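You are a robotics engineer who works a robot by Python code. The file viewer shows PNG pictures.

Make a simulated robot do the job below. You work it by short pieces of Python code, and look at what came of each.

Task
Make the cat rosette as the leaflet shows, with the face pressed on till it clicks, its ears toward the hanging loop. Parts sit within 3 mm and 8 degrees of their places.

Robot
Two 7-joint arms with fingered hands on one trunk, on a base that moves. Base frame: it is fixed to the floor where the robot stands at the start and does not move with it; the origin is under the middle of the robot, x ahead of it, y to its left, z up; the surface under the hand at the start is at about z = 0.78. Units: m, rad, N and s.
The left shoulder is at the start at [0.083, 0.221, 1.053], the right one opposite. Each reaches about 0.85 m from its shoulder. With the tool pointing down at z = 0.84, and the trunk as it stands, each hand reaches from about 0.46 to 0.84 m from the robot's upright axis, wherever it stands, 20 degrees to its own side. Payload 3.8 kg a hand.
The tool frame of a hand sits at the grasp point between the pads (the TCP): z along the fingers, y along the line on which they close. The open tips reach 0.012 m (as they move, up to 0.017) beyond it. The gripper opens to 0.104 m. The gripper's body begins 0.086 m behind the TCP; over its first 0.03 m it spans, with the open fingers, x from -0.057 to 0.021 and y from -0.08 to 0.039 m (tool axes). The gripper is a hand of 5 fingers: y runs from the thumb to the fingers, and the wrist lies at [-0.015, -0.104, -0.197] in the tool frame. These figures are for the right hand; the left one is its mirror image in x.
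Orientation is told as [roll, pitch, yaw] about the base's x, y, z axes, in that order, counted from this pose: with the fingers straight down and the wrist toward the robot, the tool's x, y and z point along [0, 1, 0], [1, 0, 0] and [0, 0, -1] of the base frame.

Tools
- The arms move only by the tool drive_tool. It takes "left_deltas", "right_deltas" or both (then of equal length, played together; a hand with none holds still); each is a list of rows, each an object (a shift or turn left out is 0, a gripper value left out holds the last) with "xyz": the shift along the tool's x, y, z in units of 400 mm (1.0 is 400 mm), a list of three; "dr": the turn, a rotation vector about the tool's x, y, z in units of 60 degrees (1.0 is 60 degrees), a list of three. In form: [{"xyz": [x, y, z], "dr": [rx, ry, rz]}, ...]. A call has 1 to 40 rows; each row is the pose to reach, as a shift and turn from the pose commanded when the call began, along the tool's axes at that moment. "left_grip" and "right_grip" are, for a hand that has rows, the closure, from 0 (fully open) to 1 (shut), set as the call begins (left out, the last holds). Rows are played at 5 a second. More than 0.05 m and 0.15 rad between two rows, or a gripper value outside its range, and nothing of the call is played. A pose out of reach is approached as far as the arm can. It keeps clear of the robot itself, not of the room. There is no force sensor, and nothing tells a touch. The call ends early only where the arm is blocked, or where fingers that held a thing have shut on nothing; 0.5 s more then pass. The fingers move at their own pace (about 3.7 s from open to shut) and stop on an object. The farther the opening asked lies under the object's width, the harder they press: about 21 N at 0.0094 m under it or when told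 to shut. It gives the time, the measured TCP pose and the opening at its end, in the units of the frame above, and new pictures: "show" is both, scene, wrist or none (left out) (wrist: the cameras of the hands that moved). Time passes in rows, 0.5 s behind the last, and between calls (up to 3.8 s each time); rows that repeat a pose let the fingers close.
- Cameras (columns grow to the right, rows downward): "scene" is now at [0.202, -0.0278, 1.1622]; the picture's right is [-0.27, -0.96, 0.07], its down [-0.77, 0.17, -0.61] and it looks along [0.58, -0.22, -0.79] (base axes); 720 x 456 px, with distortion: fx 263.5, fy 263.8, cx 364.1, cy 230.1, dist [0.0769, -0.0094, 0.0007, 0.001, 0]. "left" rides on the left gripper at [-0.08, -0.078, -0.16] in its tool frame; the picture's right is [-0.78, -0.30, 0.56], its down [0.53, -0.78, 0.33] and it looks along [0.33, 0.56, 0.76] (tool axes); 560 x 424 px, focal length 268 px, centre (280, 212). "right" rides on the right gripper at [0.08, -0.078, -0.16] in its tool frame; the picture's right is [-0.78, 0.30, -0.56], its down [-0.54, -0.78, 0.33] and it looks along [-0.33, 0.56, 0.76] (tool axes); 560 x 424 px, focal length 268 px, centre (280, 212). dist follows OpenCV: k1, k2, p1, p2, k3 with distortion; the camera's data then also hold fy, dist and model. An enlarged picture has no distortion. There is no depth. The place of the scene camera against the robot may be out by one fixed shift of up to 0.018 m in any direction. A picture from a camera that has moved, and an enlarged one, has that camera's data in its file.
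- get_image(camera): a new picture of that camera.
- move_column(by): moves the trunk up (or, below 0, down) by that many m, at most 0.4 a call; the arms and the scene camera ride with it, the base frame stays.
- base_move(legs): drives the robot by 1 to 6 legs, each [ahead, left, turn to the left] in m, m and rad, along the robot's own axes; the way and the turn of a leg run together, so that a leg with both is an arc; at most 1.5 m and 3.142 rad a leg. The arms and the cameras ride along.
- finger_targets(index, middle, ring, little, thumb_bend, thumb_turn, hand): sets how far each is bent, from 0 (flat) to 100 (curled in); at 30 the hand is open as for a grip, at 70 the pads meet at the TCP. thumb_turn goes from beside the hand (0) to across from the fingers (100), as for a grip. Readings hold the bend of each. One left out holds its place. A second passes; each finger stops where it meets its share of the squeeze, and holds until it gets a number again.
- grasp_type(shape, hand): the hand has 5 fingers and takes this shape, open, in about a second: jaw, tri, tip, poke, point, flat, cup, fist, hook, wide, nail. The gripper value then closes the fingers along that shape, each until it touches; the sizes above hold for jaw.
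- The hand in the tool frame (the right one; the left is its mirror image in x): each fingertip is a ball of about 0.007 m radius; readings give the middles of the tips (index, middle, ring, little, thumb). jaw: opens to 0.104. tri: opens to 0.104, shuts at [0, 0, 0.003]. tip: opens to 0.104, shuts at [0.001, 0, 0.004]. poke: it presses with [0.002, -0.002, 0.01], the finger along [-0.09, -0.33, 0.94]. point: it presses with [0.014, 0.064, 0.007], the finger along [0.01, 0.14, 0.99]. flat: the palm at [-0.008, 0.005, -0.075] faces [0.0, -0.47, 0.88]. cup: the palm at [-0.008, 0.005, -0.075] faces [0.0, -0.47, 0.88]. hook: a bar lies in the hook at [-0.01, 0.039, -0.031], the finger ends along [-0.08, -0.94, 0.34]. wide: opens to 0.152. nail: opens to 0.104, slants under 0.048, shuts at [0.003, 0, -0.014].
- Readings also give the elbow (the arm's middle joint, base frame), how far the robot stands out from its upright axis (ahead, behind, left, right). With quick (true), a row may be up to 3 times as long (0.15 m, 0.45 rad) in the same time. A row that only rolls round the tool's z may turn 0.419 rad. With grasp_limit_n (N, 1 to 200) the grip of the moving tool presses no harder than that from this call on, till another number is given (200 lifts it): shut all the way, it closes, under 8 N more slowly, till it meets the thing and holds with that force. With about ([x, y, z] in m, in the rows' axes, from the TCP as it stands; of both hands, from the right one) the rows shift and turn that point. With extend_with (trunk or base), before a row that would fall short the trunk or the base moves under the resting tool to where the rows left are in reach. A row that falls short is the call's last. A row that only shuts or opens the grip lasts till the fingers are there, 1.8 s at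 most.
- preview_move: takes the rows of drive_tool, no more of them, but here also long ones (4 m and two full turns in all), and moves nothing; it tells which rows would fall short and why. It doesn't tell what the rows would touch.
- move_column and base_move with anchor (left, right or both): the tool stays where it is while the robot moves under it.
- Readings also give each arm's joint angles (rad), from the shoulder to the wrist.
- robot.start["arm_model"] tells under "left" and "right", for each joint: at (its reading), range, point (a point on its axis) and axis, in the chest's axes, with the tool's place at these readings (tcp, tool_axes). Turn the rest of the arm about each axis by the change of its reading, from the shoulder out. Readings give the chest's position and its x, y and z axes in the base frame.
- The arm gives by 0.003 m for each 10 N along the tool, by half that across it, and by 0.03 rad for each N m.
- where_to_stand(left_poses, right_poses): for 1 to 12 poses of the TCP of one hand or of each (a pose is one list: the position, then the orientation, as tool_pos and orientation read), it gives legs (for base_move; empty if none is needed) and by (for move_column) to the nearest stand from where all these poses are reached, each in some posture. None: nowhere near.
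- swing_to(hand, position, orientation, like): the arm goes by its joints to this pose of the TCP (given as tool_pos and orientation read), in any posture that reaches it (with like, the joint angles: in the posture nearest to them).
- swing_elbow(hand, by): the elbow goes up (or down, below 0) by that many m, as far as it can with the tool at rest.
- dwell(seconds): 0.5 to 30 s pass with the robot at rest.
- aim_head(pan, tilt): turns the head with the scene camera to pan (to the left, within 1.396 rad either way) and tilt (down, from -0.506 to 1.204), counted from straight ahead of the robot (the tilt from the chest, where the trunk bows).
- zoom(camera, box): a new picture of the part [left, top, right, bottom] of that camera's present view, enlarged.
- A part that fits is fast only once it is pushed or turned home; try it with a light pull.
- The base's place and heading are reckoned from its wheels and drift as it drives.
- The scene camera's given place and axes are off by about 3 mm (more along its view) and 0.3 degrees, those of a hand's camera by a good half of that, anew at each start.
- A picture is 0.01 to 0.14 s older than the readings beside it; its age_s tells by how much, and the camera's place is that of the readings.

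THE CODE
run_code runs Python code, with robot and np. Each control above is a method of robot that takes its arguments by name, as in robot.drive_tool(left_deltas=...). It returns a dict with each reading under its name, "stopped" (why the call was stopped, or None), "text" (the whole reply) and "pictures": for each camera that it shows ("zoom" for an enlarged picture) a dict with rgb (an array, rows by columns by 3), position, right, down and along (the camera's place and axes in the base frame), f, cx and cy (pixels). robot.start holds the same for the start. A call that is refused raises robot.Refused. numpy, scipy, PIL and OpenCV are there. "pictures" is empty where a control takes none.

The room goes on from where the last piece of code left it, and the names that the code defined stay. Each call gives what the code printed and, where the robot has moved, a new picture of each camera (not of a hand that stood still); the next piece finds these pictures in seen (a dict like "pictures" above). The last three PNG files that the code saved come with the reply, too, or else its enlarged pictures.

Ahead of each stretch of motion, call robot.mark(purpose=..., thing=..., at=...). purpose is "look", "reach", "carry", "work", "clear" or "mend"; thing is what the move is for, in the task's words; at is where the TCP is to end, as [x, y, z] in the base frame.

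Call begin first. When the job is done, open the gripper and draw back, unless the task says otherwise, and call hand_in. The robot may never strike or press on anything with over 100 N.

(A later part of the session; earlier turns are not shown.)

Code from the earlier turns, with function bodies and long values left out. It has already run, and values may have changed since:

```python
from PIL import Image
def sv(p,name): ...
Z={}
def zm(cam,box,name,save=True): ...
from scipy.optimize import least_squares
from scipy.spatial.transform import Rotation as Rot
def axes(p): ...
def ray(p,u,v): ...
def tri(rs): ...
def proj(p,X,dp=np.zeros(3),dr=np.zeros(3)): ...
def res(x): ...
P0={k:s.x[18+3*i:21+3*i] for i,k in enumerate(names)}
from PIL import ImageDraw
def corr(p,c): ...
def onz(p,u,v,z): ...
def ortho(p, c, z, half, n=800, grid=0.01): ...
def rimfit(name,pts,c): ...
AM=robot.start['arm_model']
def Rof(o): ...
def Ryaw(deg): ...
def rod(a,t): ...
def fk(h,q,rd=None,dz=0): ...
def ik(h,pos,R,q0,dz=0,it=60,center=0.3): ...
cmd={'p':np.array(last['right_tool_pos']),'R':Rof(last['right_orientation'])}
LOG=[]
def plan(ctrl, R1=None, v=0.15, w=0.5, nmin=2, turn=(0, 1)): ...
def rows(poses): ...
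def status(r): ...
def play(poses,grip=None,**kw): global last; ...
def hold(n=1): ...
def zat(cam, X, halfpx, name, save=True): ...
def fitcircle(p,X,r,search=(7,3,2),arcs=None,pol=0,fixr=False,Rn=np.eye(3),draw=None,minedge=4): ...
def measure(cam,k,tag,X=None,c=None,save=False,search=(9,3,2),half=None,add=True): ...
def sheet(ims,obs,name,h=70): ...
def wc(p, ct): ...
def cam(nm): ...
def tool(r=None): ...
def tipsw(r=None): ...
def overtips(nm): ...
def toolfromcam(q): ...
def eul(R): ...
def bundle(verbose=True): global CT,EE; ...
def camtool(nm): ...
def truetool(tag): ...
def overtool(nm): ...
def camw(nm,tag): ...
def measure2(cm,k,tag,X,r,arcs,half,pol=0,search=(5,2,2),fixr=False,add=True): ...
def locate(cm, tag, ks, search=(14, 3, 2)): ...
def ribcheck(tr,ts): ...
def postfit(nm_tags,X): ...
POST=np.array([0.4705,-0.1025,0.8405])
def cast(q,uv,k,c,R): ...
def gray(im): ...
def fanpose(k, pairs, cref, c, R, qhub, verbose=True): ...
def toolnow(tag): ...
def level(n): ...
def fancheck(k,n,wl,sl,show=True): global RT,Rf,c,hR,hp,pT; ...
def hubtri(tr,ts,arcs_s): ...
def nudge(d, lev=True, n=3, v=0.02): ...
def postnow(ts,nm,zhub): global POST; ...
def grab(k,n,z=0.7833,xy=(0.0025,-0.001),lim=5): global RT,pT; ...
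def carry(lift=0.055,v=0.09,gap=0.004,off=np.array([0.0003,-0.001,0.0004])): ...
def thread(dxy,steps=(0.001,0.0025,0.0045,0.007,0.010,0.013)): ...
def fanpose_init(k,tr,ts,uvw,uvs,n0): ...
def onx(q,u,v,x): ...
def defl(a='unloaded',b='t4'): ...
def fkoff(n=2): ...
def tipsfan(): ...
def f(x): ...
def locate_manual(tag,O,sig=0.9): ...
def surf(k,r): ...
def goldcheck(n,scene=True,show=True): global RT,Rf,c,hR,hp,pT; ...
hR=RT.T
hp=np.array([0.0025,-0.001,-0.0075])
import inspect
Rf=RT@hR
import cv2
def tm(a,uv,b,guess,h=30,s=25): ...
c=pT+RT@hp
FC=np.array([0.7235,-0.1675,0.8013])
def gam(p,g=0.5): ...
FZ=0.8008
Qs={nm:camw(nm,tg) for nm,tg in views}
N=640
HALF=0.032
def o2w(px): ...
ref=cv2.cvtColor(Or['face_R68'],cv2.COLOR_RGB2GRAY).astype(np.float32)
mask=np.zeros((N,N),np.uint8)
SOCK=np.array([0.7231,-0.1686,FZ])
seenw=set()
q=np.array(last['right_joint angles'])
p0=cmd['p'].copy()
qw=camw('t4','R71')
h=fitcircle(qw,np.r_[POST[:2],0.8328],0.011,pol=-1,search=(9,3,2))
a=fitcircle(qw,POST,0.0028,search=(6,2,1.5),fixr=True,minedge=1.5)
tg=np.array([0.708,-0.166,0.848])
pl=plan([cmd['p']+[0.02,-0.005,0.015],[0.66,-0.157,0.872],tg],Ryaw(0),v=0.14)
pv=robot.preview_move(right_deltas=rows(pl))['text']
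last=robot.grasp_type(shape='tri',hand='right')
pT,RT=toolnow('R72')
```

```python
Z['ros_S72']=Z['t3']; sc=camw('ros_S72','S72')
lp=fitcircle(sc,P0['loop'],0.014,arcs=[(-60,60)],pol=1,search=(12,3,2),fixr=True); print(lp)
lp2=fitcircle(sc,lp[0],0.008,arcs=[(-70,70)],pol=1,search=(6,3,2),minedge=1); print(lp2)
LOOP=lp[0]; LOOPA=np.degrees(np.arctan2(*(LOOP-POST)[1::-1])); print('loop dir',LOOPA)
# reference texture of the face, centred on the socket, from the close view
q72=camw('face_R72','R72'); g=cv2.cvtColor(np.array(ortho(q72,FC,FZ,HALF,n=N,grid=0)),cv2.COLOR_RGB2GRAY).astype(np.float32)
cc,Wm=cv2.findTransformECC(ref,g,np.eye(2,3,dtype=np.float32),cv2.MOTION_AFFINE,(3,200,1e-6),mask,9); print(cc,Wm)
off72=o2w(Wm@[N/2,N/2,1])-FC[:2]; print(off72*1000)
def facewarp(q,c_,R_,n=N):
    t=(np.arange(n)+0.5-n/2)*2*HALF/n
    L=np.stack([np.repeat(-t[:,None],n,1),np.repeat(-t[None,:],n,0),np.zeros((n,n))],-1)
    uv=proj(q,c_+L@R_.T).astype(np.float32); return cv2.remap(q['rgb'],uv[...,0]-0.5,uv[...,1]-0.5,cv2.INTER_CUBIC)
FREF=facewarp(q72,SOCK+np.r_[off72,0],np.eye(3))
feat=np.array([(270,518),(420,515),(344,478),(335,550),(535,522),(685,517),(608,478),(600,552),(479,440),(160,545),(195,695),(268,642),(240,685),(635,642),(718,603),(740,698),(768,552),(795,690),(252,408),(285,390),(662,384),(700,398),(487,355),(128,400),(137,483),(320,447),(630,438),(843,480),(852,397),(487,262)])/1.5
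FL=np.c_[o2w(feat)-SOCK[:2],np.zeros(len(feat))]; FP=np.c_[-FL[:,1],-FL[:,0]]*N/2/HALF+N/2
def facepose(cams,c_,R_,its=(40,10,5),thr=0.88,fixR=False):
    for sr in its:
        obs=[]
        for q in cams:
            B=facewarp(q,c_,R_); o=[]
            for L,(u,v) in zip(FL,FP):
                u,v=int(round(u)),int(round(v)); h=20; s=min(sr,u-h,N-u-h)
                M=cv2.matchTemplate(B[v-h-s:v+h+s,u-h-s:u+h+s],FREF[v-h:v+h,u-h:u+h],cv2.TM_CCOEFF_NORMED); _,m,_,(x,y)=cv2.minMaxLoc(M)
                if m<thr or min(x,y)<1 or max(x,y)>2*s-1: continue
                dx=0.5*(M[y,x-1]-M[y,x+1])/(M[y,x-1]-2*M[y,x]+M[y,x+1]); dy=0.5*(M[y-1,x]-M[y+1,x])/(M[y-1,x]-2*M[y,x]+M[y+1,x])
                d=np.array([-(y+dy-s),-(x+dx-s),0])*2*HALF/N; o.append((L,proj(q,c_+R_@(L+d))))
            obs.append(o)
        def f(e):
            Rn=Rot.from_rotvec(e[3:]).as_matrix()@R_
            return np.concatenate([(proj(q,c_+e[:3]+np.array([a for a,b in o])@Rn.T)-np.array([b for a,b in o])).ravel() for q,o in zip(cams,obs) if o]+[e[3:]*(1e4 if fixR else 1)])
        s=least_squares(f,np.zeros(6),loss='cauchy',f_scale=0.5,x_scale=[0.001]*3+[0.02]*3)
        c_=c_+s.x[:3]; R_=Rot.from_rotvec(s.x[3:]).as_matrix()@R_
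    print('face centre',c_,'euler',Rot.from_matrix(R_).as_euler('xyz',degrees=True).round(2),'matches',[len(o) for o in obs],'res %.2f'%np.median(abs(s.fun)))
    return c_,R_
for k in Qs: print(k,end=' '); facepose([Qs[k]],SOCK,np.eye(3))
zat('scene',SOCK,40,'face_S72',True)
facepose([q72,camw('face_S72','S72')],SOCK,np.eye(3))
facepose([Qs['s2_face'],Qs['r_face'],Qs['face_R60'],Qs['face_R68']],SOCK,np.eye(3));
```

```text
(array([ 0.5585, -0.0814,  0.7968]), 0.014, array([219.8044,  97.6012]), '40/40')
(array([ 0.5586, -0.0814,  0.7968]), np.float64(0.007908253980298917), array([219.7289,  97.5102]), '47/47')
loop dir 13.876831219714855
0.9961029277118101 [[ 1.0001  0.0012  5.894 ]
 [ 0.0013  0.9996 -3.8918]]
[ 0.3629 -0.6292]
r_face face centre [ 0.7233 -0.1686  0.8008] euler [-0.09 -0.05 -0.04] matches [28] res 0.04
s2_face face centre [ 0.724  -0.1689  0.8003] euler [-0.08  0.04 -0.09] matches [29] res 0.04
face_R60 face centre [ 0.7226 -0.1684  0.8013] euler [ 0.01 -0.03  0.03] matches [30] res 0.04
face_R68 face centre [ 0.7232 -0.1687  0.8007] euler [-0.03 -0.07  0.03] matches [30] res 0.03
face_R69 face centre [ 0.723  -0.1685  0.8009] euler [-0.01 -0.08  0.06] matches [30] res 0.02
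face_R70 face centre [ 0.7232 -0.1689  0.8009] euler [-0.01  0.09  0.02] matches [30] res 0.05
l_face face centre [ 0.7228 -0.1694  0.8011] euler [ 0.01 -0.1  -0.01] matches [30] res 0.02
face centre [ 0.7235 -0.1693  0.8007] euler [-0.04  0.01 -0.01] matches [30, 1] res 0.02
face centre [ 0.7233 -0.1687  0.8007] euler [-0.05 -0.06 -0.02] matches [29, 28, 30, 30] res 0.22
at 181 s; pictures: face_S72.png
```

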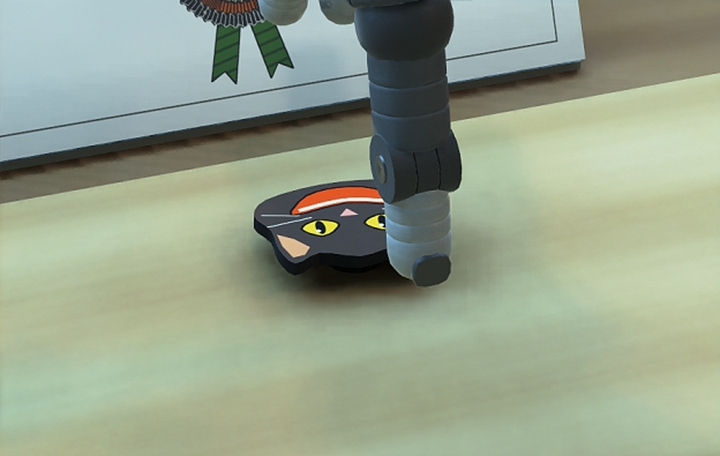

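```python
SOCK=np.array([0.7233,-0.1687,0.8008])
tg=np.array([0.7230,-0.1675,0.8040])
pl=plan([tg+[0,0,0.025],tg],v=0.028)
play(pl+[pl[-1]],grip=1-0.046/0.104)
def facecheck(n,first=False,scene=False,show=True):
    global pT,RT,c,Rf,hp,hR
    tr,ts='R%d'%n,'S%d'%n
    pT,RT=toolnow(tr)
    c0,R0=(SOCK,np.eye(3)) if first else (pT+RT@hp,RT@hR)
    zat('right',c0,70,'t4',show); Z['fw%d'%n]=Z['t4']; cams=[camw('t4',tr)]
    locate('scene',ts,['purple']); zat('scene',c0,60,'t3',show); Z['fs%d'%n]=Z['t3']
    c,Rf=facepose(cams,c0,R0)
    hp=RT.T@(c-pT); hR=RT.T@Rf
    print('in tool mm',(hp*1000).round(2),'normal',hR[:,2].round(4),'x',hR[:,0].round(4))
    if scene:
        print('with scene:',end=' '); c,Rf=facepose(cams+[camw('t3',ts)],c,Rf,its=(25,10,5),thr=0.8,fixR=True)
facecheck(73,first=True)
T=np.array([v for k,v in last.items() if 'tip' in k and 'right' in k][0])[[0,1,4]]
print('tips in face frame mm',((T-hp)@hR*1000).round(1))
```

```text
t 183.1 stopped None | pos [0.7228, -0.1668, 0.8045] ori deg [ 0.17  0.06 -0.06] meas-cmd mm [-0.2  0.7  0.5]
 width 0.0462 bend [52.0, 52.0, 95.0, 96.0, 51.0, 100.0] 
 tips [[0.0094, 0.0307, 0.0041], [-0.009, 0.0296, 0.0033], [-0.0245, -0.0065, -0.0555], [-0.0363, -0.0079, -0.0603], [0.0001, -0.0308, 0.003]] 
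 q [1.848, 0.569, -1.777, 1.225, -1.96, 0.913, -2.293] chest [0.0435, 0.0008, 1.0666]
  S73_purple [0. 0. 0.] r 11.04 90/90 True
S73 [-0.   -0.01 -0.   -0.01  0.01 -0.01] cost 0.0
face centre [ 0.7226 -0.1691  0.8011] euler [ 0.02 -0.04 -0.04] matches [29] res 0.01
in tool mm [-1.95 -0.45  3.41] normal [ 0.003  -0.0017 -1.    ] x [ 0.0014  1.     -0.0017]
tips in face frame mm [[ 31.2  11.3  -0.7]
 [ 30.   -7.1   0. ]
 [-30.3   2.1   0.5]]
at 183 s; pictures: scene, right, t4.png, t3.png
```

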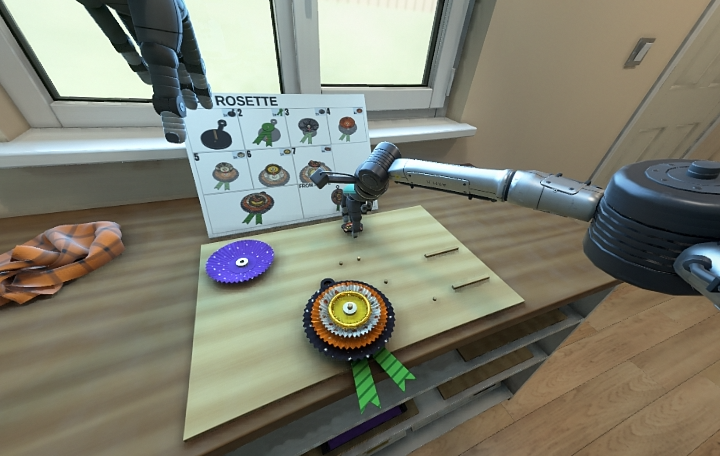

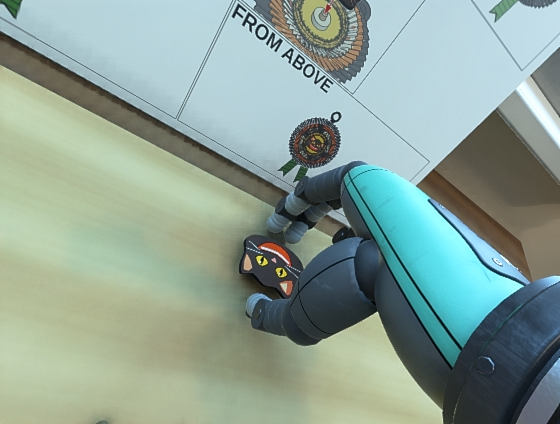

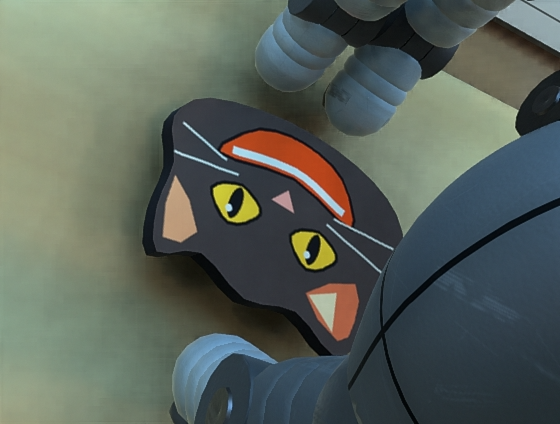

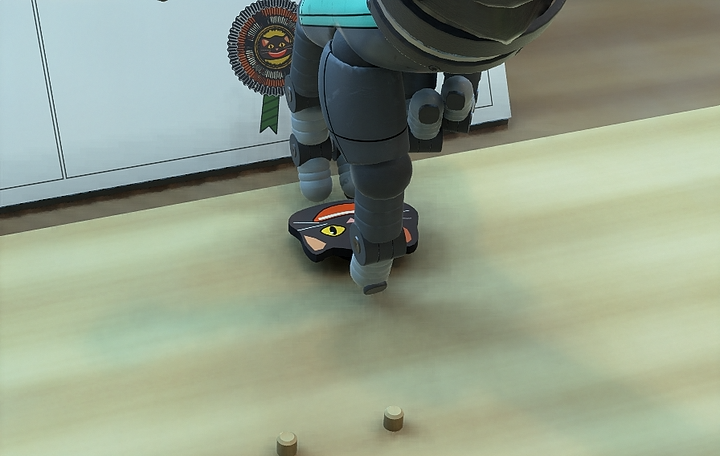

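```python
qw=dict(camw('t4','R73')); qw['position']=qw['position']+(SOCK-c)
X,e=tri([ray(qw,287.5,58),ray(camw('t3','S73'),315.5,186)]); print('index ball - socket top',((X-SOCK)*1000).round(1),e)
assert abs(X[2]-SOCK[2])<0.0015
p0=cmd['p'].copy(); R_=cmd['R']
play([(p0+[0,0,-0.0014],R_)]+[(p0+[0,0,-0.0021],R_)]*5,grip=1.0,grasp_limit_n=8)
facecheck(74)
def tipsface():
    T=np.array([v for k,v in last.items() if 'tip' in k and 'right' in k][0])[[0,1,4]]
    print('tips in face frame mm',((T-hp)@hR*1000).round(1).tolist())
tipsface()
```

```text
index ball - socket top [28.7 10.8  0.6] [np.float64(0.12), np.float64(0.12)]
t 184.7 stopped None | pos [0.7244, -0.1668, 0.8009] ori deg [0.17 0.06 0.06] meas-cmd mm [ 1.4  0.7 -1. ]
 width 0.0264 bend [61.0, 61.0, 98.0, 99.0, 58.0, 100.0] 
 tips [[0.0083, 0.0182, 0.0039], [-0.0087, 0.0183, 0.0038], [-0.0252, -0.0071, -0.0605], [-0.036, -0.0077, -0.0658], [-0.0003, -0.0234, 0.0036]] 
 q [1.843, 0.567, -1.777, 1.22, -1.962, 0.908, -2.293] chest [0.0435, 0.0009, 1.0666]
  S74_purple [ 0.1 -0.1  0. ] r 11.04 90/90 True
S74 [-0.03  0.04 -0.02  0.04  0.05  0.06] cost 0.0
face centre [ 0.7213 -0.1708  0.8007] euler [ 0.33 -0.3   3.58] matches [25] res 0.01
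in tool mm [-3.03 -3.07  1.17] normal [-0.003  -0.0053 -1.    ] x [ 0.0627  0.998  -0.0054]
tips in face frame mm [[21.9, 10.0, -2.9], [21.0, -7.0, -2.7], [-20.1, 4.0, -2.3]]
at 185 s; pictures: scene, right, t4.png, t3.png
```

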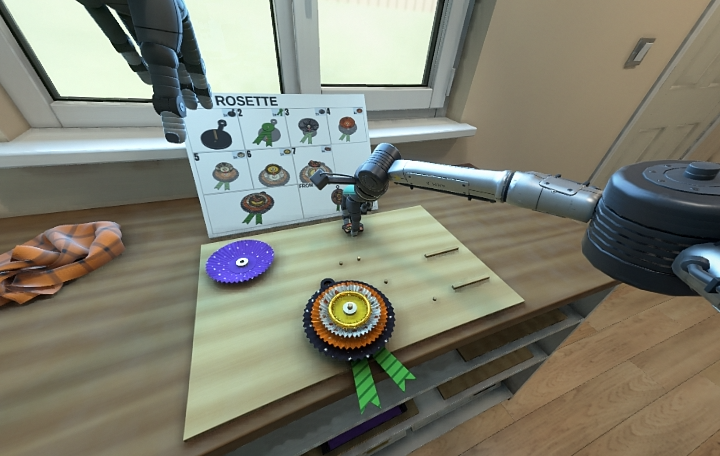

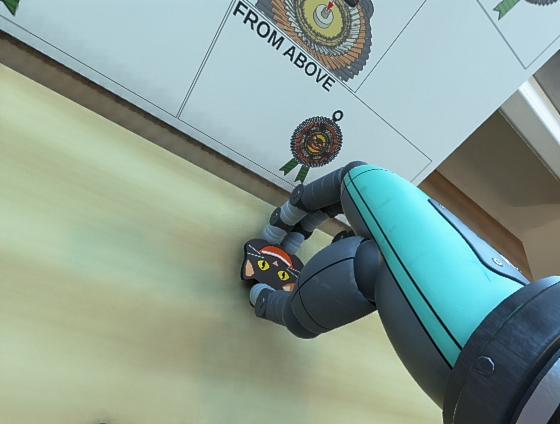

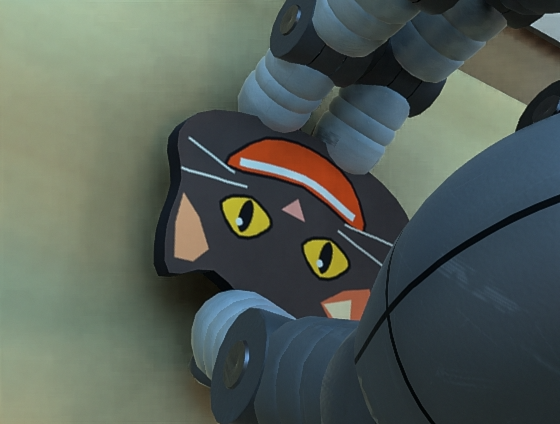

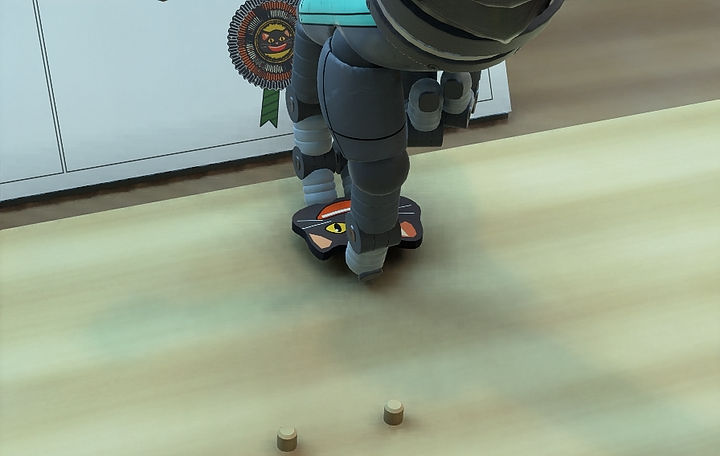

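```python
r=robot.get_image(camera='right'); print(r['text'][:900])
facecheck(75)
zat('left',c,45,'fl75',True)
```

```text
taken
  S75_purple [ 0.1 -0.1  0. ] r 11.04 90/90 True
S75 [-0.03  0.04 -0.02  0.04  0.05  0.06] cost 0.0
face centre [ 0.7213 -0.1708  0.8006] euler [ 0.31 -0.32  3.57] matches [25] res 0.02
in tool mm [-3.04 -3.06  1.19] normal [-0.0028 -0.0057 -1.    ] x [ 0.0626  0.998  -0.0059]
at 185 s; pictures: t4.png, t3.png, fl75.png
```

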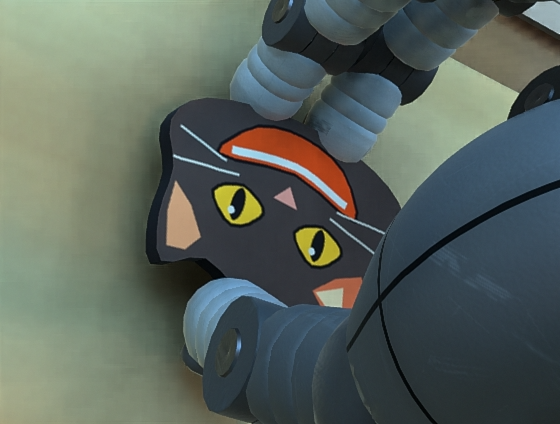

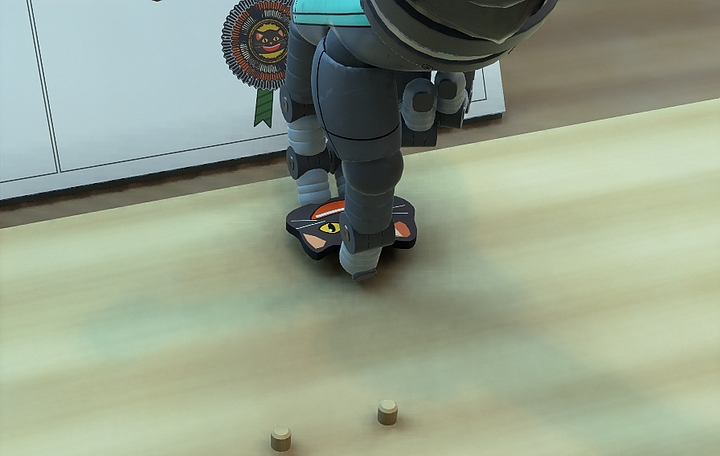

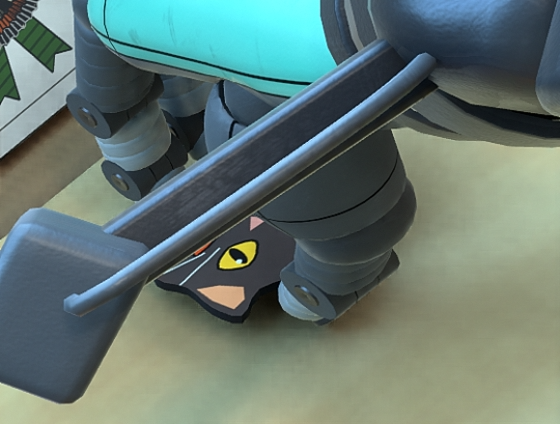

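```python
robot.mark(purpose="carry",thing="cat face",at=[float(POST[0]),float(POST[1]),0.849])
play(plan([cmd['p']+[0,0,0.02]],v=0.022))
facecheck(76); tipsface()
```

```text
t 186.0 stopped None | pos [0.7238, -0.1674, 0.8217] ori deg [0.17 0.   0.06] meas-cmd mm [ 0.8  0.1 -0.2]
 width 0.0263 bend [61.0, 61.0, 100.0, 100.0, 58.0, 100.0] 
 tips [[0.0083, 0.0182, 0.0039], [-0.0085, 0.0187, 0.0036], [-0.0245, -0.0064, -0.0651], [-0.0372, -0.0056, -0.0708], [-0.0003, -0.0234, 0.0036]] 
 q [1.873, 0.576, -1.763, 1.236, -1.941, 0.941, -2.309] chest [0.0434, 0.0008, 1.0666]
  S76_purple [ 0.1 -0.   0. ] r 11.05 90/90 True
S76 [-0.02  0.02 -0.02  0.01  0.04  0.02] cost 0.0
face centre [ 0.7208 -0.171   0.821 ] euler [ 0.9  -0.4   3.01] matches [26] res 0.02
in tool mm [-3.32 -3.04  1.35] normal [-0.0134 -0.0071 -0.9999] x [ 0.0521  0.9986 -0.0078]
tips in face frame mm [[21.8, 10.5, -2.9], [21.4, -6.3, -2.3], [-20.2, 4.0, -2.1]]
at 186 s; pictures: scene, right, t4.png, t3.png
```

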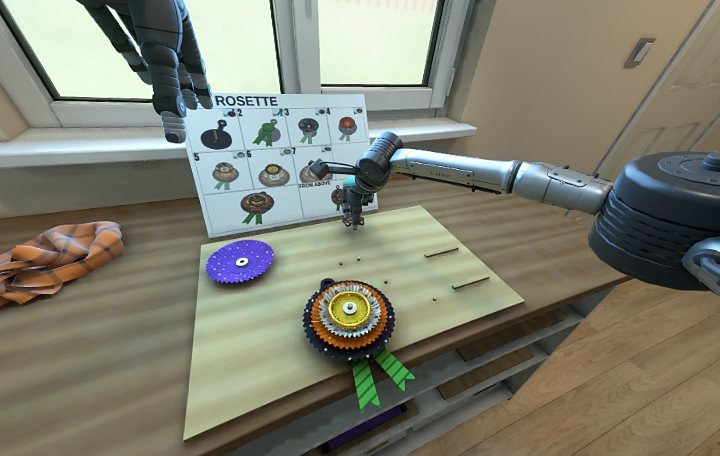

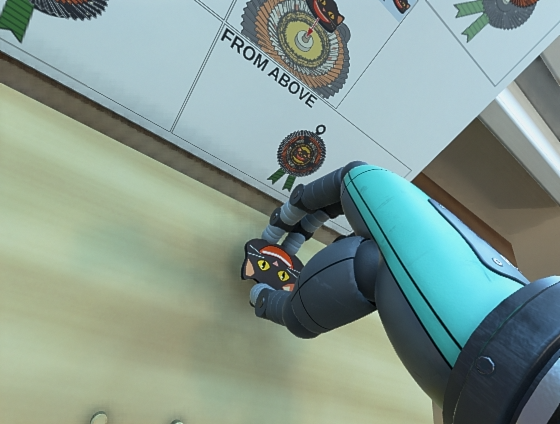

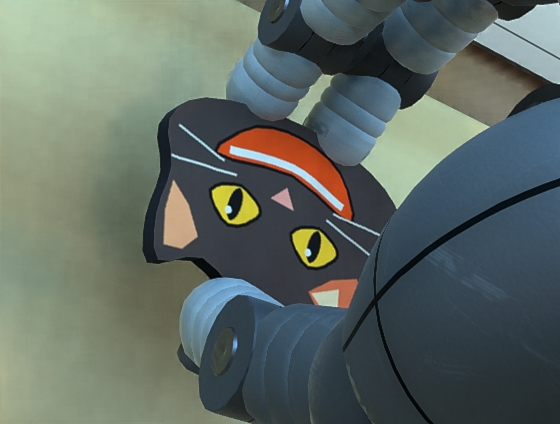

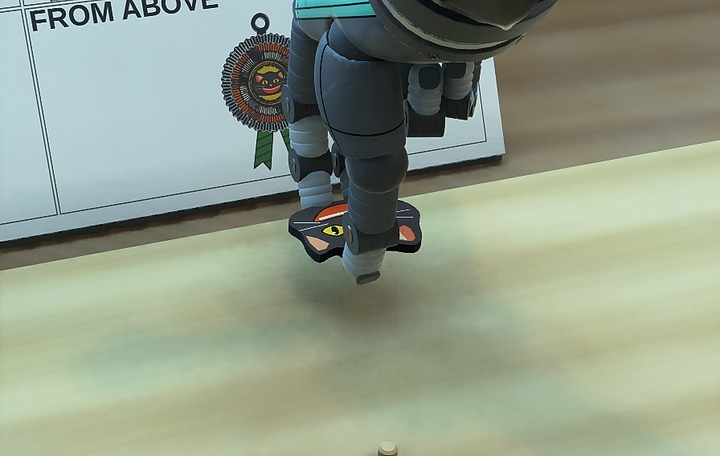

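```python
RFT=Rot.from_euler('z',LOOPA-179.5,degrees=True).as_matrix()
Rp=RFT@hR.T; print(eul(Rp))
tg=POST+[0,0,0.012+0.007]-Rp@hp
pl=plan([cmd['p']+[-0.02,-0.005,0.03],[0.60,-0.205,0.872],[0.50,-0.15,0.875],tg+[0,0,0.012],tg],Rp,v=0.1,w=0.55,turn=(0,0.92))
print(len(pl)); print(robot.preview_move(right_deltas=rows(pl))['text'][:600])
Lp=np.array(last['left_tool_pos']); LR=Rof(last['left_orientation']); print(Lp,eul(LR))
LB=np.array([[x,y,z] for x in np.linspace(-0.024,0.058,4) for y in np.linspace(-0.068,0.074,6) for z in np.linspace(-0.129,0.011,6)]+[[-0.08,-0.078,-0.16]])@LR.T+Lp
qq=np.array(last['right_joint angles'])
for p,R in pl[::2]+[pl[-1]]:
    qq,e,m,el=ik('right',p,R,qq); w=p+R@[-0.015,-0.104,-0.197]; cm=p+R@[0.08,-0.078,-0.16]
    print(p.round(3),eul(R)[2].round(0),'margin %.2f'%m,'wrist-left %.3f cam-left %.3f'%(np.linalg.norm(LB-w,axis=1).min(),np.linalg.norm(LB-cm,axis=1).min()))
rw=rows(pl); print(max(np.linalg.norm(Rot.from_matrix(a[1]@b[1].T).as_rotvec()) for a,b in zip(pl,pl[1:])))
```

```text
[  -0.7681    0.4096 -168.6151]
30
every row is in reach
right fingertips at the last pose, as now bent (base frame): [[0.454, -0.119, 0.857], [0.449, -0.102, 0.858], [0.469, -0.082, 0.927], [0.468, -0.071, 0.932], [0.493, -0.102, 0.859]]
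[0.5557 0.0569 1.0969] [-0.1146  0.0573 -0.0573]
[ 0.721 -0.168  0.825] -2.0 margin 0.73 wrist-left 0.222 cam-left 0.156
[ 0.714 -0.17   0.833] -8.0 margin 0.81 wrist-left 0.210 cam-left 0.147
[ 0.702 -0.173  0.842] -18.0 margin 0.78 wrist-left 0.194 cam-left 0.137
[ 0.685 -0.178  0.852] -30.0 margin 0.68 wrist-left 0.177 cam-left 0.130
[ 0.664 -0.185  0.859] -43.0 margin 0.54 wrist-left 0.161 cam-left 0.130
[ 0.64  -0.192  0.864] -59.0 margin 0.42 wrist-left 0.147 cam-left 0.138
[ 0.614 -0.195  0.868] -75.0 margin 0.32 wrist-left 0.134 cam-left 0.150
[ 0.586 -0.192  0.871] -92.0 margin 0.25 wrist-left 0.123 cam-left 0.165
[ 0.56  -0.182  0.873] -108.0 margin 0.19 wrist-left 0.115 cam-left 0.179
[ 0.536 -0.169  0.874] -125.0 margin 0.15 wrist-left 0.112 cam-left 0.193
[ 0.514 -0.156  0.874] -140.0 margin 0.14 wrist-left 0.114 cam-left 0.208
[ 0.496 -0.141  0.874] -154.0 margin 0.15 wrist-left 0.118 cam-left 0.220
[ 0.483 -0.126  0.874] -165.0 margin 0.18 wrist-left 0.122 cam-left 0.226
[ 0.474 -0.114  0.871] -169.0 margin 0.21 wrist-left 0.116 cam-left 0.219
[ 0.469 -0.107  0.864] -169.0 margin 0.23 wrist-left 0.111 cam-left 0.215
[ 0.469 -0.107  0.861] -169.0 margin 0.23 wrist-left 0.111 cam-left 0.216
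0.14643145120082401
at 186 s; pictures: scene
```

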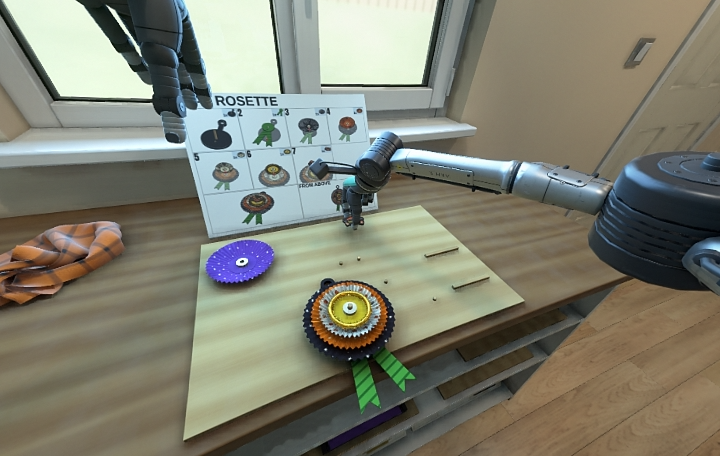

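```python
play(pl)
facecheck(77); tipsface()
print('socket bottom - post top mm',((c-0.012*Rf[:,2]-POST)*1000).round(2),'ear dir',(np.degrees(np.arctan2(Rf[1,0],Rf[0,0]))+179.5).round(2),'loop',LOOPA)
```

```text
t 192.5 stopped None | pos [0.4692, -0.1066, 0.8612] ori deg [  -0.8     0.4  -168.56] meas-cmd mm [0.4 0.3 0.4]
 width 0.0263 bend [61.0, 61.0, 100.0, 100.0, 58.0, 100.0] 
 tips [[0.0083, 0.0182, 0.0039], [-0.0085, 0.0187, 0.0036], [-0.0245, -0.0064, -0.0651], [-0.0372, -0.0056, -0.0708], [-0.0003, -0.0234, 0.0036]] 
 q [2.18, 0.389, -2.056, 1.429, -0.768, 1.782, 0.688] chest [0.0438, 0.0006, 1.0656]
  S77_purple [ 0.1 -0.1  0. ] r 11.05 90/90 True
S77 [-0.03  0.03 -0.02  0.03  0.05  0.04] cost 0.0
face centre [ 0.471  -0.1028  0.8608] euler [  -0.03    0.09 -165.57] matches [25] res 0.01
in tool mm [-3.31 -3.06  1.32] normal [-0.0131 -0.0062 -0.9999] x [ 0.0517  0.9986 -0.0069]
tips in face frame mm [[21.8, 10.5, -2.9], [21.4, -6.3, -2.3], [-20.2, 4.0, -2.2]]
socket bottom - post top mm [-0.08  0.28  8.34] ear dir 13.93 loop 13.876831219714855
at 192 s; pictures: scene, right, t4.png, t3.png
```

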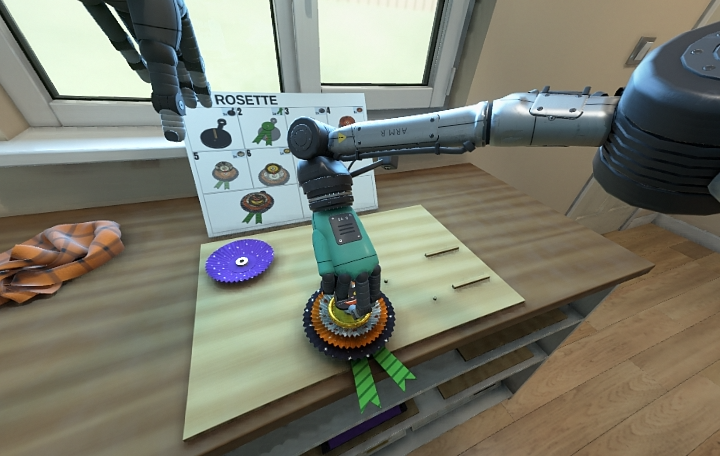

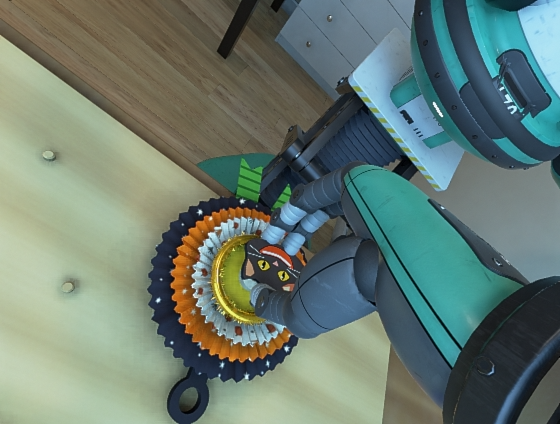

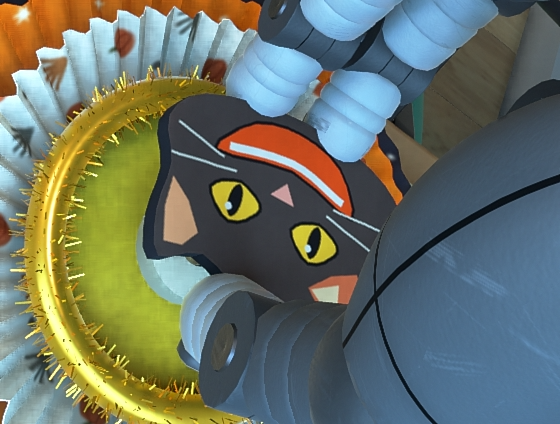

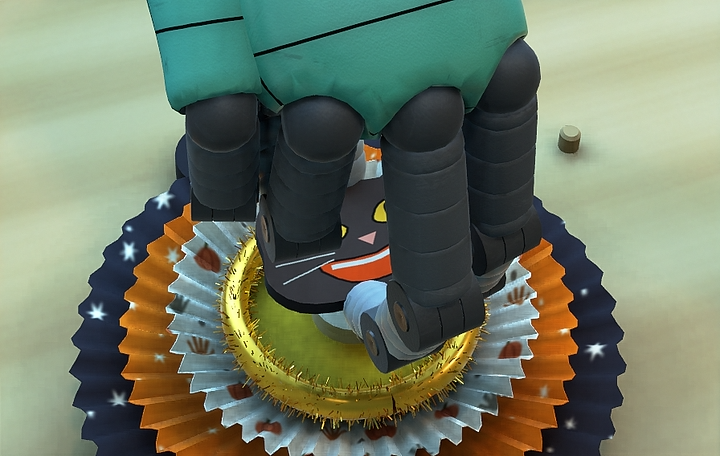

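```python
GH=np.array([0.4717,-0.1030,0.8328]); LOOP=np.array([0.5586,-0.0814,0.7968])
def facematch(q,c_,R_,s=15,thr=0.8,h=20):
    B=facewarp(q,c_,R_); D=[]
    for L,(u,v) in zip(FL,FP):
        u,v=int(round(u)),int(round(v))
        M=cv2.matchTemplate(B[v-h-s:v+h+s,u-h-s:u+h+s],FREF[v-h:v+h,u-h:u+h],cv2.TM_CCOEFF_NORMED); _,m,_,(x,y)=cv2.minMaxLoc(M)
        if m<thr or min(x,y)<1 or max(x,y)>2*s-1: continue
        dx=0.5*(M[y,x-1]-M[y,x+1])/(M[y,x-1]-2*M[y,x]+M[y,x+1]); dy=0.5*(M[y-1,x]-M[y+1,x])/(M[y-1,x]-2*M[y,x]+M[y+1,x])
        D.append(np.array([-(y+dy-s),-(x+dx-s),0])*2*HALF/N)
    D=np.array(D); d=np.median(D,0); print('  scene matches',len(D),(d*1000).round(2),'agree',(np.linalg.norm(D-d,axis=1)<0.0002).sum())
    return proj(q,c_+R_@d)
def facejoint(n,hub=True):
    global c,Rf
    tr,ts='R%d'%n,'S%d'%n
    sc=camw('fs%d'%n,ts); us=facematch(sc,c,Rf)
    zat('right',LOOP,47,'lp%d'%n,False); q=camw('lp%d'%n,tr); im=Image.fromarray(q['rgb'])
    l=fitcircle(q,LOOP,0.014,arcs=[(40,150)],pol=1,search=(10,3,2),fixr=True,draw=im); im.save('a.png')
    l2=fitcircle(q,l[0],0.008,arcs=[(230,330)],pol=-1,search=(6,3,2),fixr=True); print('  loop',((l[0]-LOOP)*1000).round(2),l[3],((l2[0]-LOOP)*1000).round(2),l2[3])
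    O=[('lp%d'%n,LOOP,(l[2]+l2[2])/2)]
    if hub:
        q=camw('fw%d'%n,tr); im=Image.fromarray(q['rgb']); h=fitcircle(q,GH,0.011,pol=-1,arcs=[(-100,-10)],search=(6,3,2),fixr=True,draw=im,minedge=2); print('  hub',((h[0]-GH)*1000).round(2),h[3]); im.crop((100,200,260,320)).resize((800,600),Image.BICUBIC).save('b.png')
        O.append(('fw%d'%n,GH,h[2]))
    mu=EE[tr].copy(); q0=camw('fw%d'%n,tr); cc=axes(q0).T@(c-q0['position']); Rc=axes(q0).T@Rf
    def f(e):
        EE[tr]=e; q=camw('fw%d'%n,tr)
        return np.concatenate([(proj(camw(nm,tr),X)-uv)/1.0 for nm,X,uv in O]+[(proj(sc,q['position']+axes(q)@cc)-us)/0.5,(e-mu)/np.array([0.0007]*3+[0.0015]*3)])
    s=least_squares(f,mu+1e-6,x_scale=0.001); EE[tr]=s.x; q=camw('fw%d'%n,tr); c=q['position']+axes(q)@cc; Rf=axes(q)@Rc
    print('  res',s.fun.round(1)); print('face',c,'socket bottom - post top mm',((c-0.012*Rf[:,2]-POST)*1000).round(2),'| face - cmd',((c-cmd['p']-cmd['R']@hp)*1000).round(2))
facejoint(77)
```

```text
scene matches 9 [1.21 0.01 0.  ] agree 8
  loop [1.56 0.21 0.  ] 35/37 [1.56 0.28 0.  ] 23/34
  hub [-0.54 -0.45  0.  ] 16/30
  res [ 1.8 -3.2 -1.   7.8 -2.2  1.3 -0.4 -0.1 -1.2  0.4  2.4  1. ]
face [ 0.4701 -0.1028  0.8604] socket bottom - post top mm [-1.08  0.19  7.88] | face - cmd [-1.07  0.17  0.85]
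at 192 s; pictures: a.png, b.png
```

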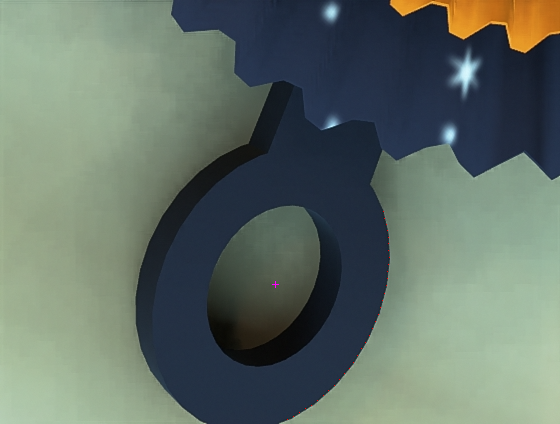

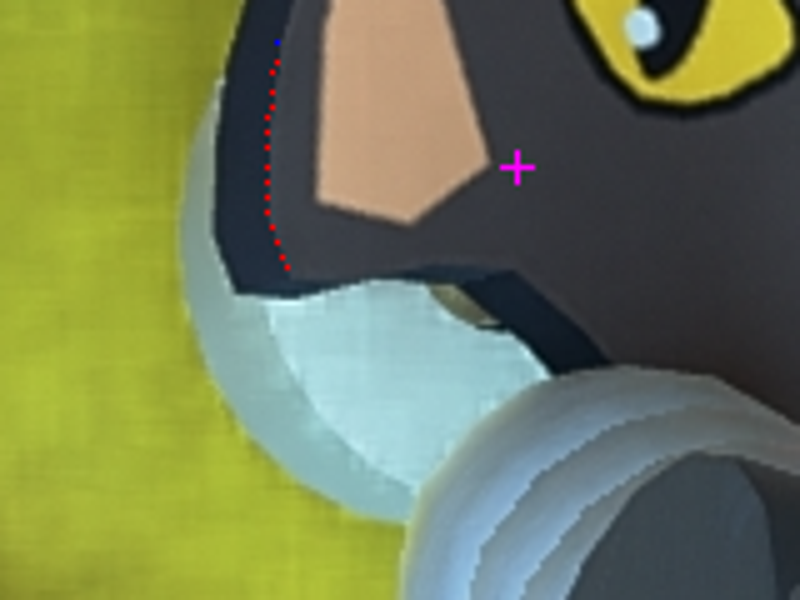

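```python
src=inspect.getsource(facejoint).replace("arcs=[(-100,-10)],search=(6,3,2)","arcs=[(-42,8)],search=(6,3,2)"); exec(src)
facecheck(77,show=False); facejoint(77)
facecheck(77,show=False); facejoint(77,hub=False)
```

```text
S77_purple [ 0.1 -0.1  0. ] r 11.05 90/90 True
S77 [-0.03  0.03 -0.02  0.03  0.05  0.04] cost 0.0
face centre [ 0.471  -0.1028  0.8608] euler [  -0.03    0.1  -165.57] matches [25] res 0.01
in tool mm [-3.31 -3.06  1.32] normal [-0.0131 -0.0062 -0.9999] x [ 0.0517  0.9986 -0.0068]
  scene matches 9 [1.22 0.01 0.  ] agree 8
  loop [1.55 0.21 0.  ] 35/37 [1.55 0.28 0.  ] 23/34
  hub [-0.91 -1.03  0.  ] 7/17
  res [ 1.7 -3.9  0.1 10.4 -3.3  1.3 -0.2  0.  -1.4  0.5  2.7  0.7]
face [ 0.4701 -0.1027  0.8603] socket bottom - post top mm [-1.01  0.31  7.81] | face - cmd [-1.    0.3   0.78]
  S77_purple [ 0.1 -0.1  0. ] r 11.05 90/90 True
S77 [-0.03  0.03 -0.02  0.03  0.05  0.04] cost 0.0
face centre [ 0.471  -0.1028  0.8608] euler [  -0.03    0.09 -165.57] matches [25] res 0.01
in tool mm [-3.31 -3.06  1.33] normal [-0.0131 -0.0063 -0.9999] x [ 0.0517  0.9986 -0.007 ]
  scene matches 9 [1.21 0.01 0.  ] agree 8
  loop [1.55 0.21 0.  ] 35/37 [1.56 0.28 0.  ] 22/34
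  res [ 0.  -0.4  0.2  0.2 -1.6 -0.3  0.2 -0.2  1.1  0.2]
face [ 0.4696 -0.103   0.8611] socket bottom - post top mm [-1.52  0.    8.61] | face - cmd [-1.53 -0.    1.58]
at 192 s; pictures: b.png, a.png
```

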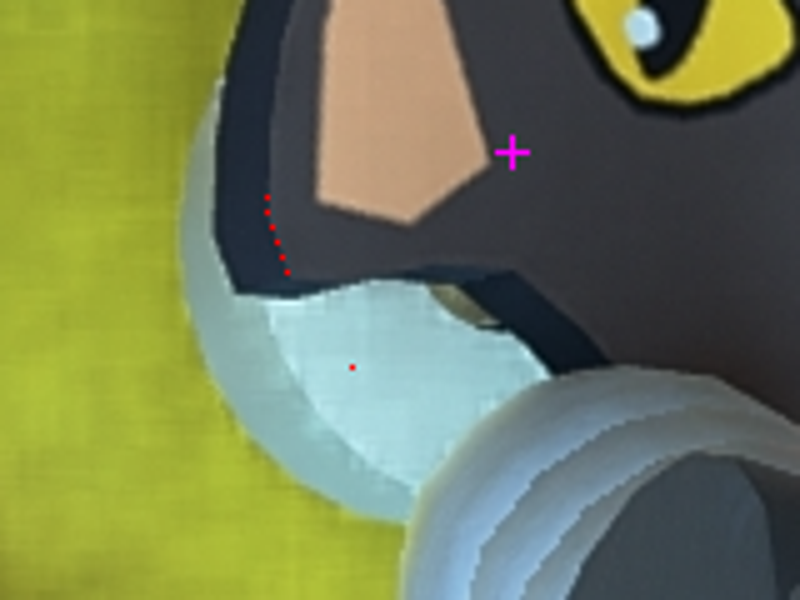

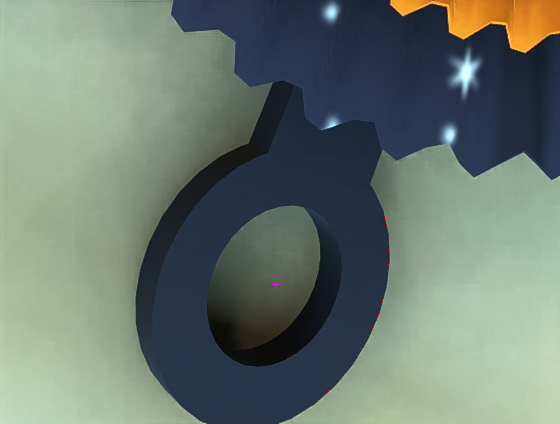

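```python
def ovl(nm,tag,box,circs,fn,k=6):
    q=camw(nm,tag); im=Image.fromarray(q['rgb']).crop(box).resize(((box[2]-box[0])*k,(box[3]-box[1])*k),Image.BICUBIC); d=ImageDraw.Draw(im)
    for X,r,col in circs:
        for a in np.radians(np.arange(0,360,6)):
            u,v=(proj(q,X+np.array([r*np.cos(a),r*np.sin(a),0]))-box[:2])*k; d.ellipse([u-1,v-1,u+1,v+1],fill=col)
    im.save(fn)
ovl('fw77','R77',(110,200,260,320),[(GH,0.011,'red'),(GH,0.0043,'red')],'a.png')
ovl('fs77','S77',(290,260,440,370),[(GH,0.011,'red'),(c-0.012*Rf[:,2],0.009,'yellow')],'b.png')
zat('left',c,45,'fl77',True)
```

```text
at 192 s; pictures: a.png, b.png, fl77.png
```

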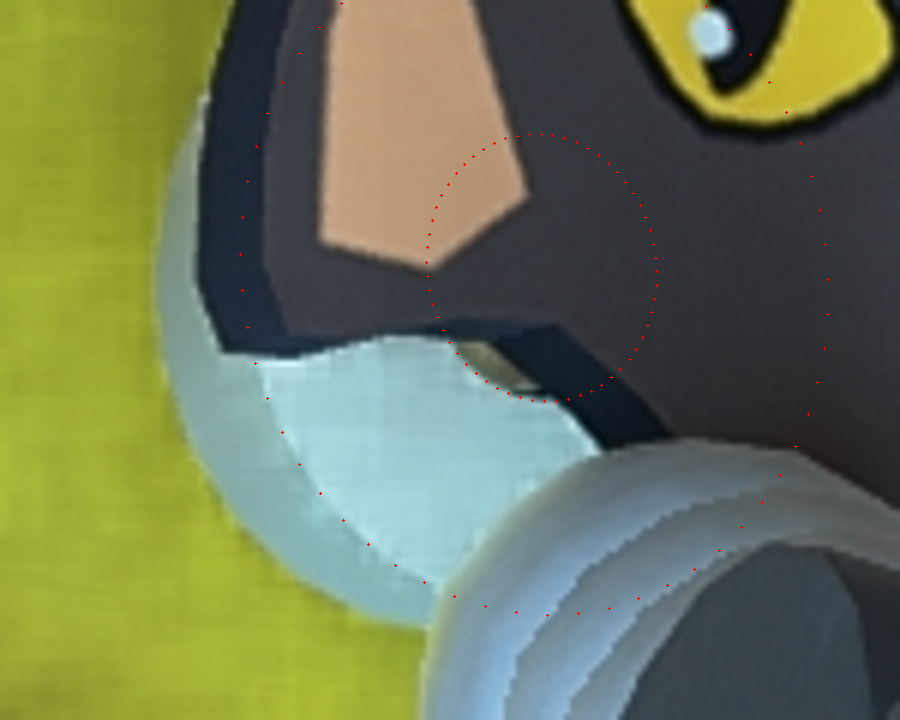

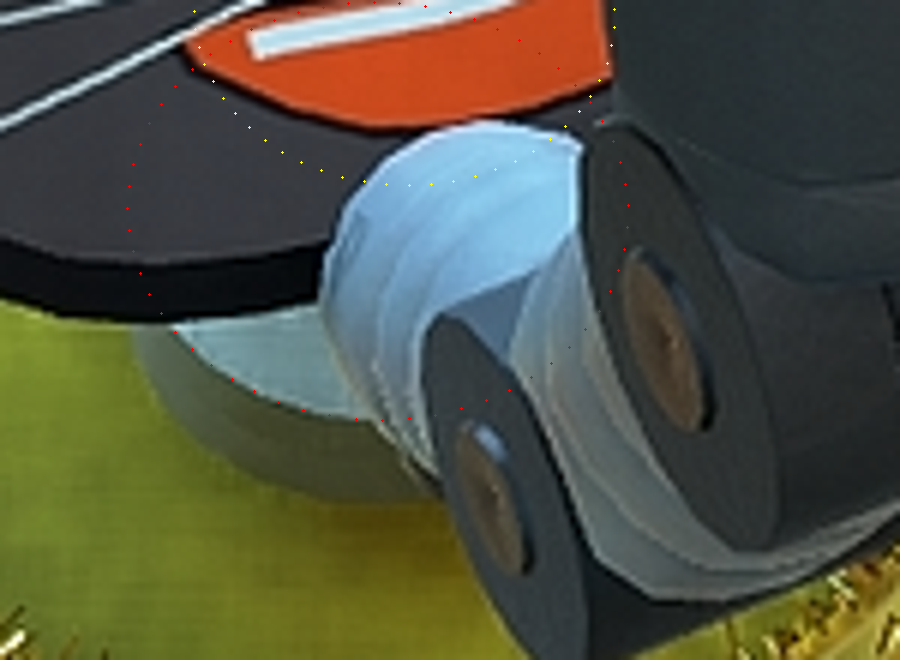

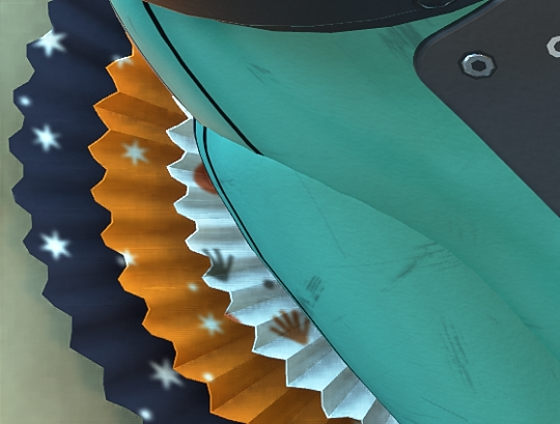

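```python
nudge([0.0014,0.0,-0.007],lev=False)
facecheck(78); facejoint(78,hub=False)
ovl('fw78','R78',(110,200,260,320),[(GH,0.011,'red'),(GH,0.0043,'red')],'a.png')
```

```text
t 193.7 stopped None | pos [0.4709, -0.1067, 0.8556] ori deg [  -0.8     0.4  -168.56] meas-cmd mm [0.7 0.2 1.8]
 width 0.0263 bend [61.0, 61.0, 100.0, 100.0, 58.0, 100.0] 
 tips [[0.0083, 0.0182, 0.0039], [-0.0085, 0.0187, 0.0036], [-0.0245, -0.0064, -0.0651], [-0.0372, -0.0056, -0.0708], [-0.0003, -0.0234, 0.0036]] 
 q [2.166, 0.384, -2.061, 1.421, -0.778, 1.775, 0.681] chest [0.0437, 0.0007, 1.0656]
  S78_purple [ 0.1 -0.   0. ] r 11.05 90/90 True
S78 [-0.01  0.   -0.01  0.    0.03  0.01] cost 0.0
face centre [ 0.4728 -0.1032  0.8546] euler [   0.01    0.04 -165.59] matches [25] res 0.02
in tool mm [-3.31 -3.06  1.32] normal [-0.0132 -0.0062 -0.9999] x [ 0.0517  0.9986 -0.0069]
numpy/_core/fromnumeric.py:3860: RuntimeWarning: Mean of empty slice.
  return _methods._mean(a, axis=axis, dtype=dtype,
numpy/_core/_methods.py:144: RuntimeWarning: invalid value encountered in scalar divide
  ret = ret.dtype.type(ret / rcount)
Traceback (most recent call last):
  File "code132", line 2, in <module>
    facecheck(78); facejoint(78,hub=False)
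                   ~~~~~~~~~^^^^^^^^^^^^^^
  File "code129", line 10, in facematch
    D=np.array(D); d=np.median(D,0); print('  scene matches',len(D),(d*1000).round(2),'agree',(np.linalg.norm(D-d,axis=1)<0.0002).sum())
                                                                                               ~~~~~~~~~~~~~~^^^^^^^^^^^^
numpy.exceptions.AxisError: axis 1 is out of bounds for array of dimension 1
at 194 s; pictures: scene, right, t4.png, t3.png
```

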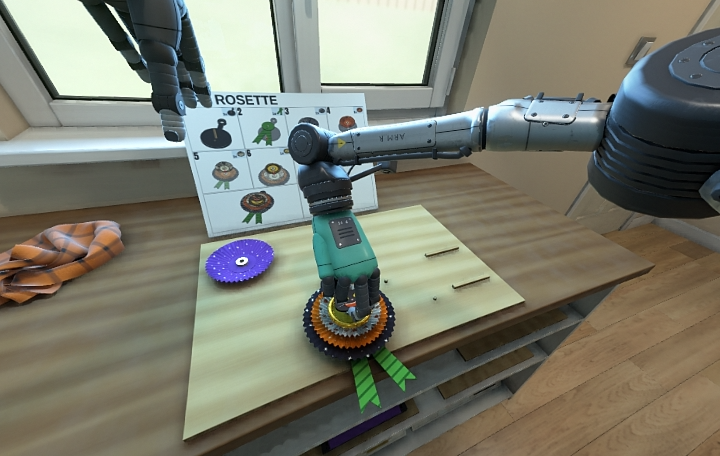

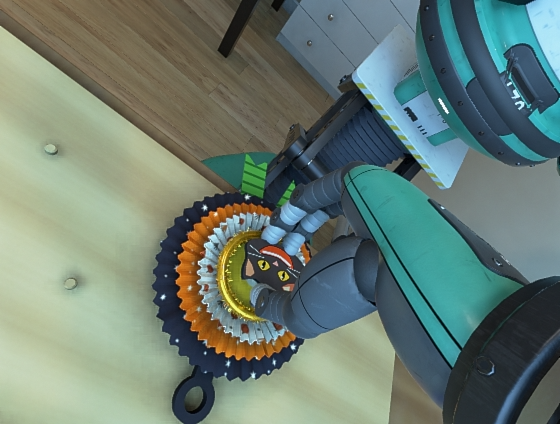

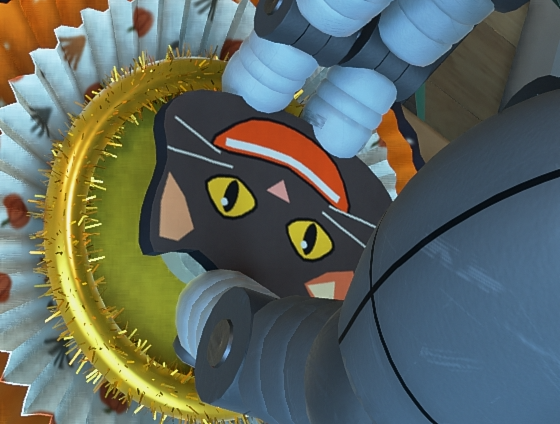

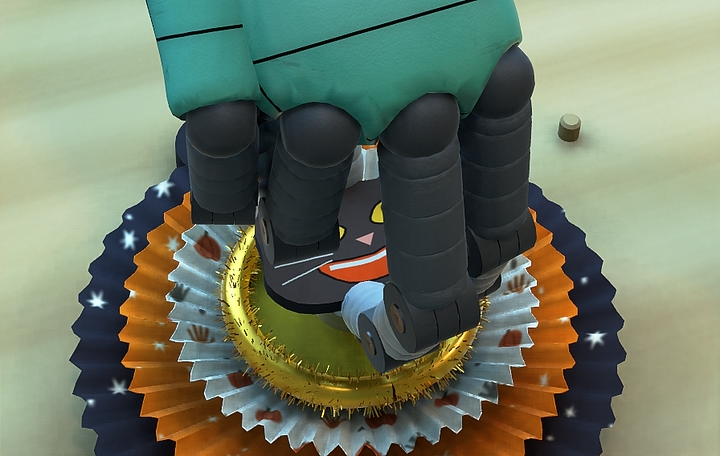

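```python
facematch.__defaults__=(40,0.85,20)
facejoint(78,hub=False)
ovl('fw78','R78',(110,200,260,320),[(GH,0.011,'red'),(GH,0.0043,'red')],'a.png')
```

```text
scene matches 9 [ 1.83 -0.65  0.  ] agree 8
  loop [1.32 0.46 0.  ] 36/37 [1.32 0.41 0.  ] 23/34
  res [-0.1 -0.2  0.1 -0.2 -1.6  0.1 -1.2 -0.3  0.5  0.1]
face [ 0.4715 -0.1032  0.8538] socket bottom - post top mm [ 0.43 -0.18  1.26] | face - cmd [-0.99 -0.17  1.23]
at 194 s; pictures: a.png
```

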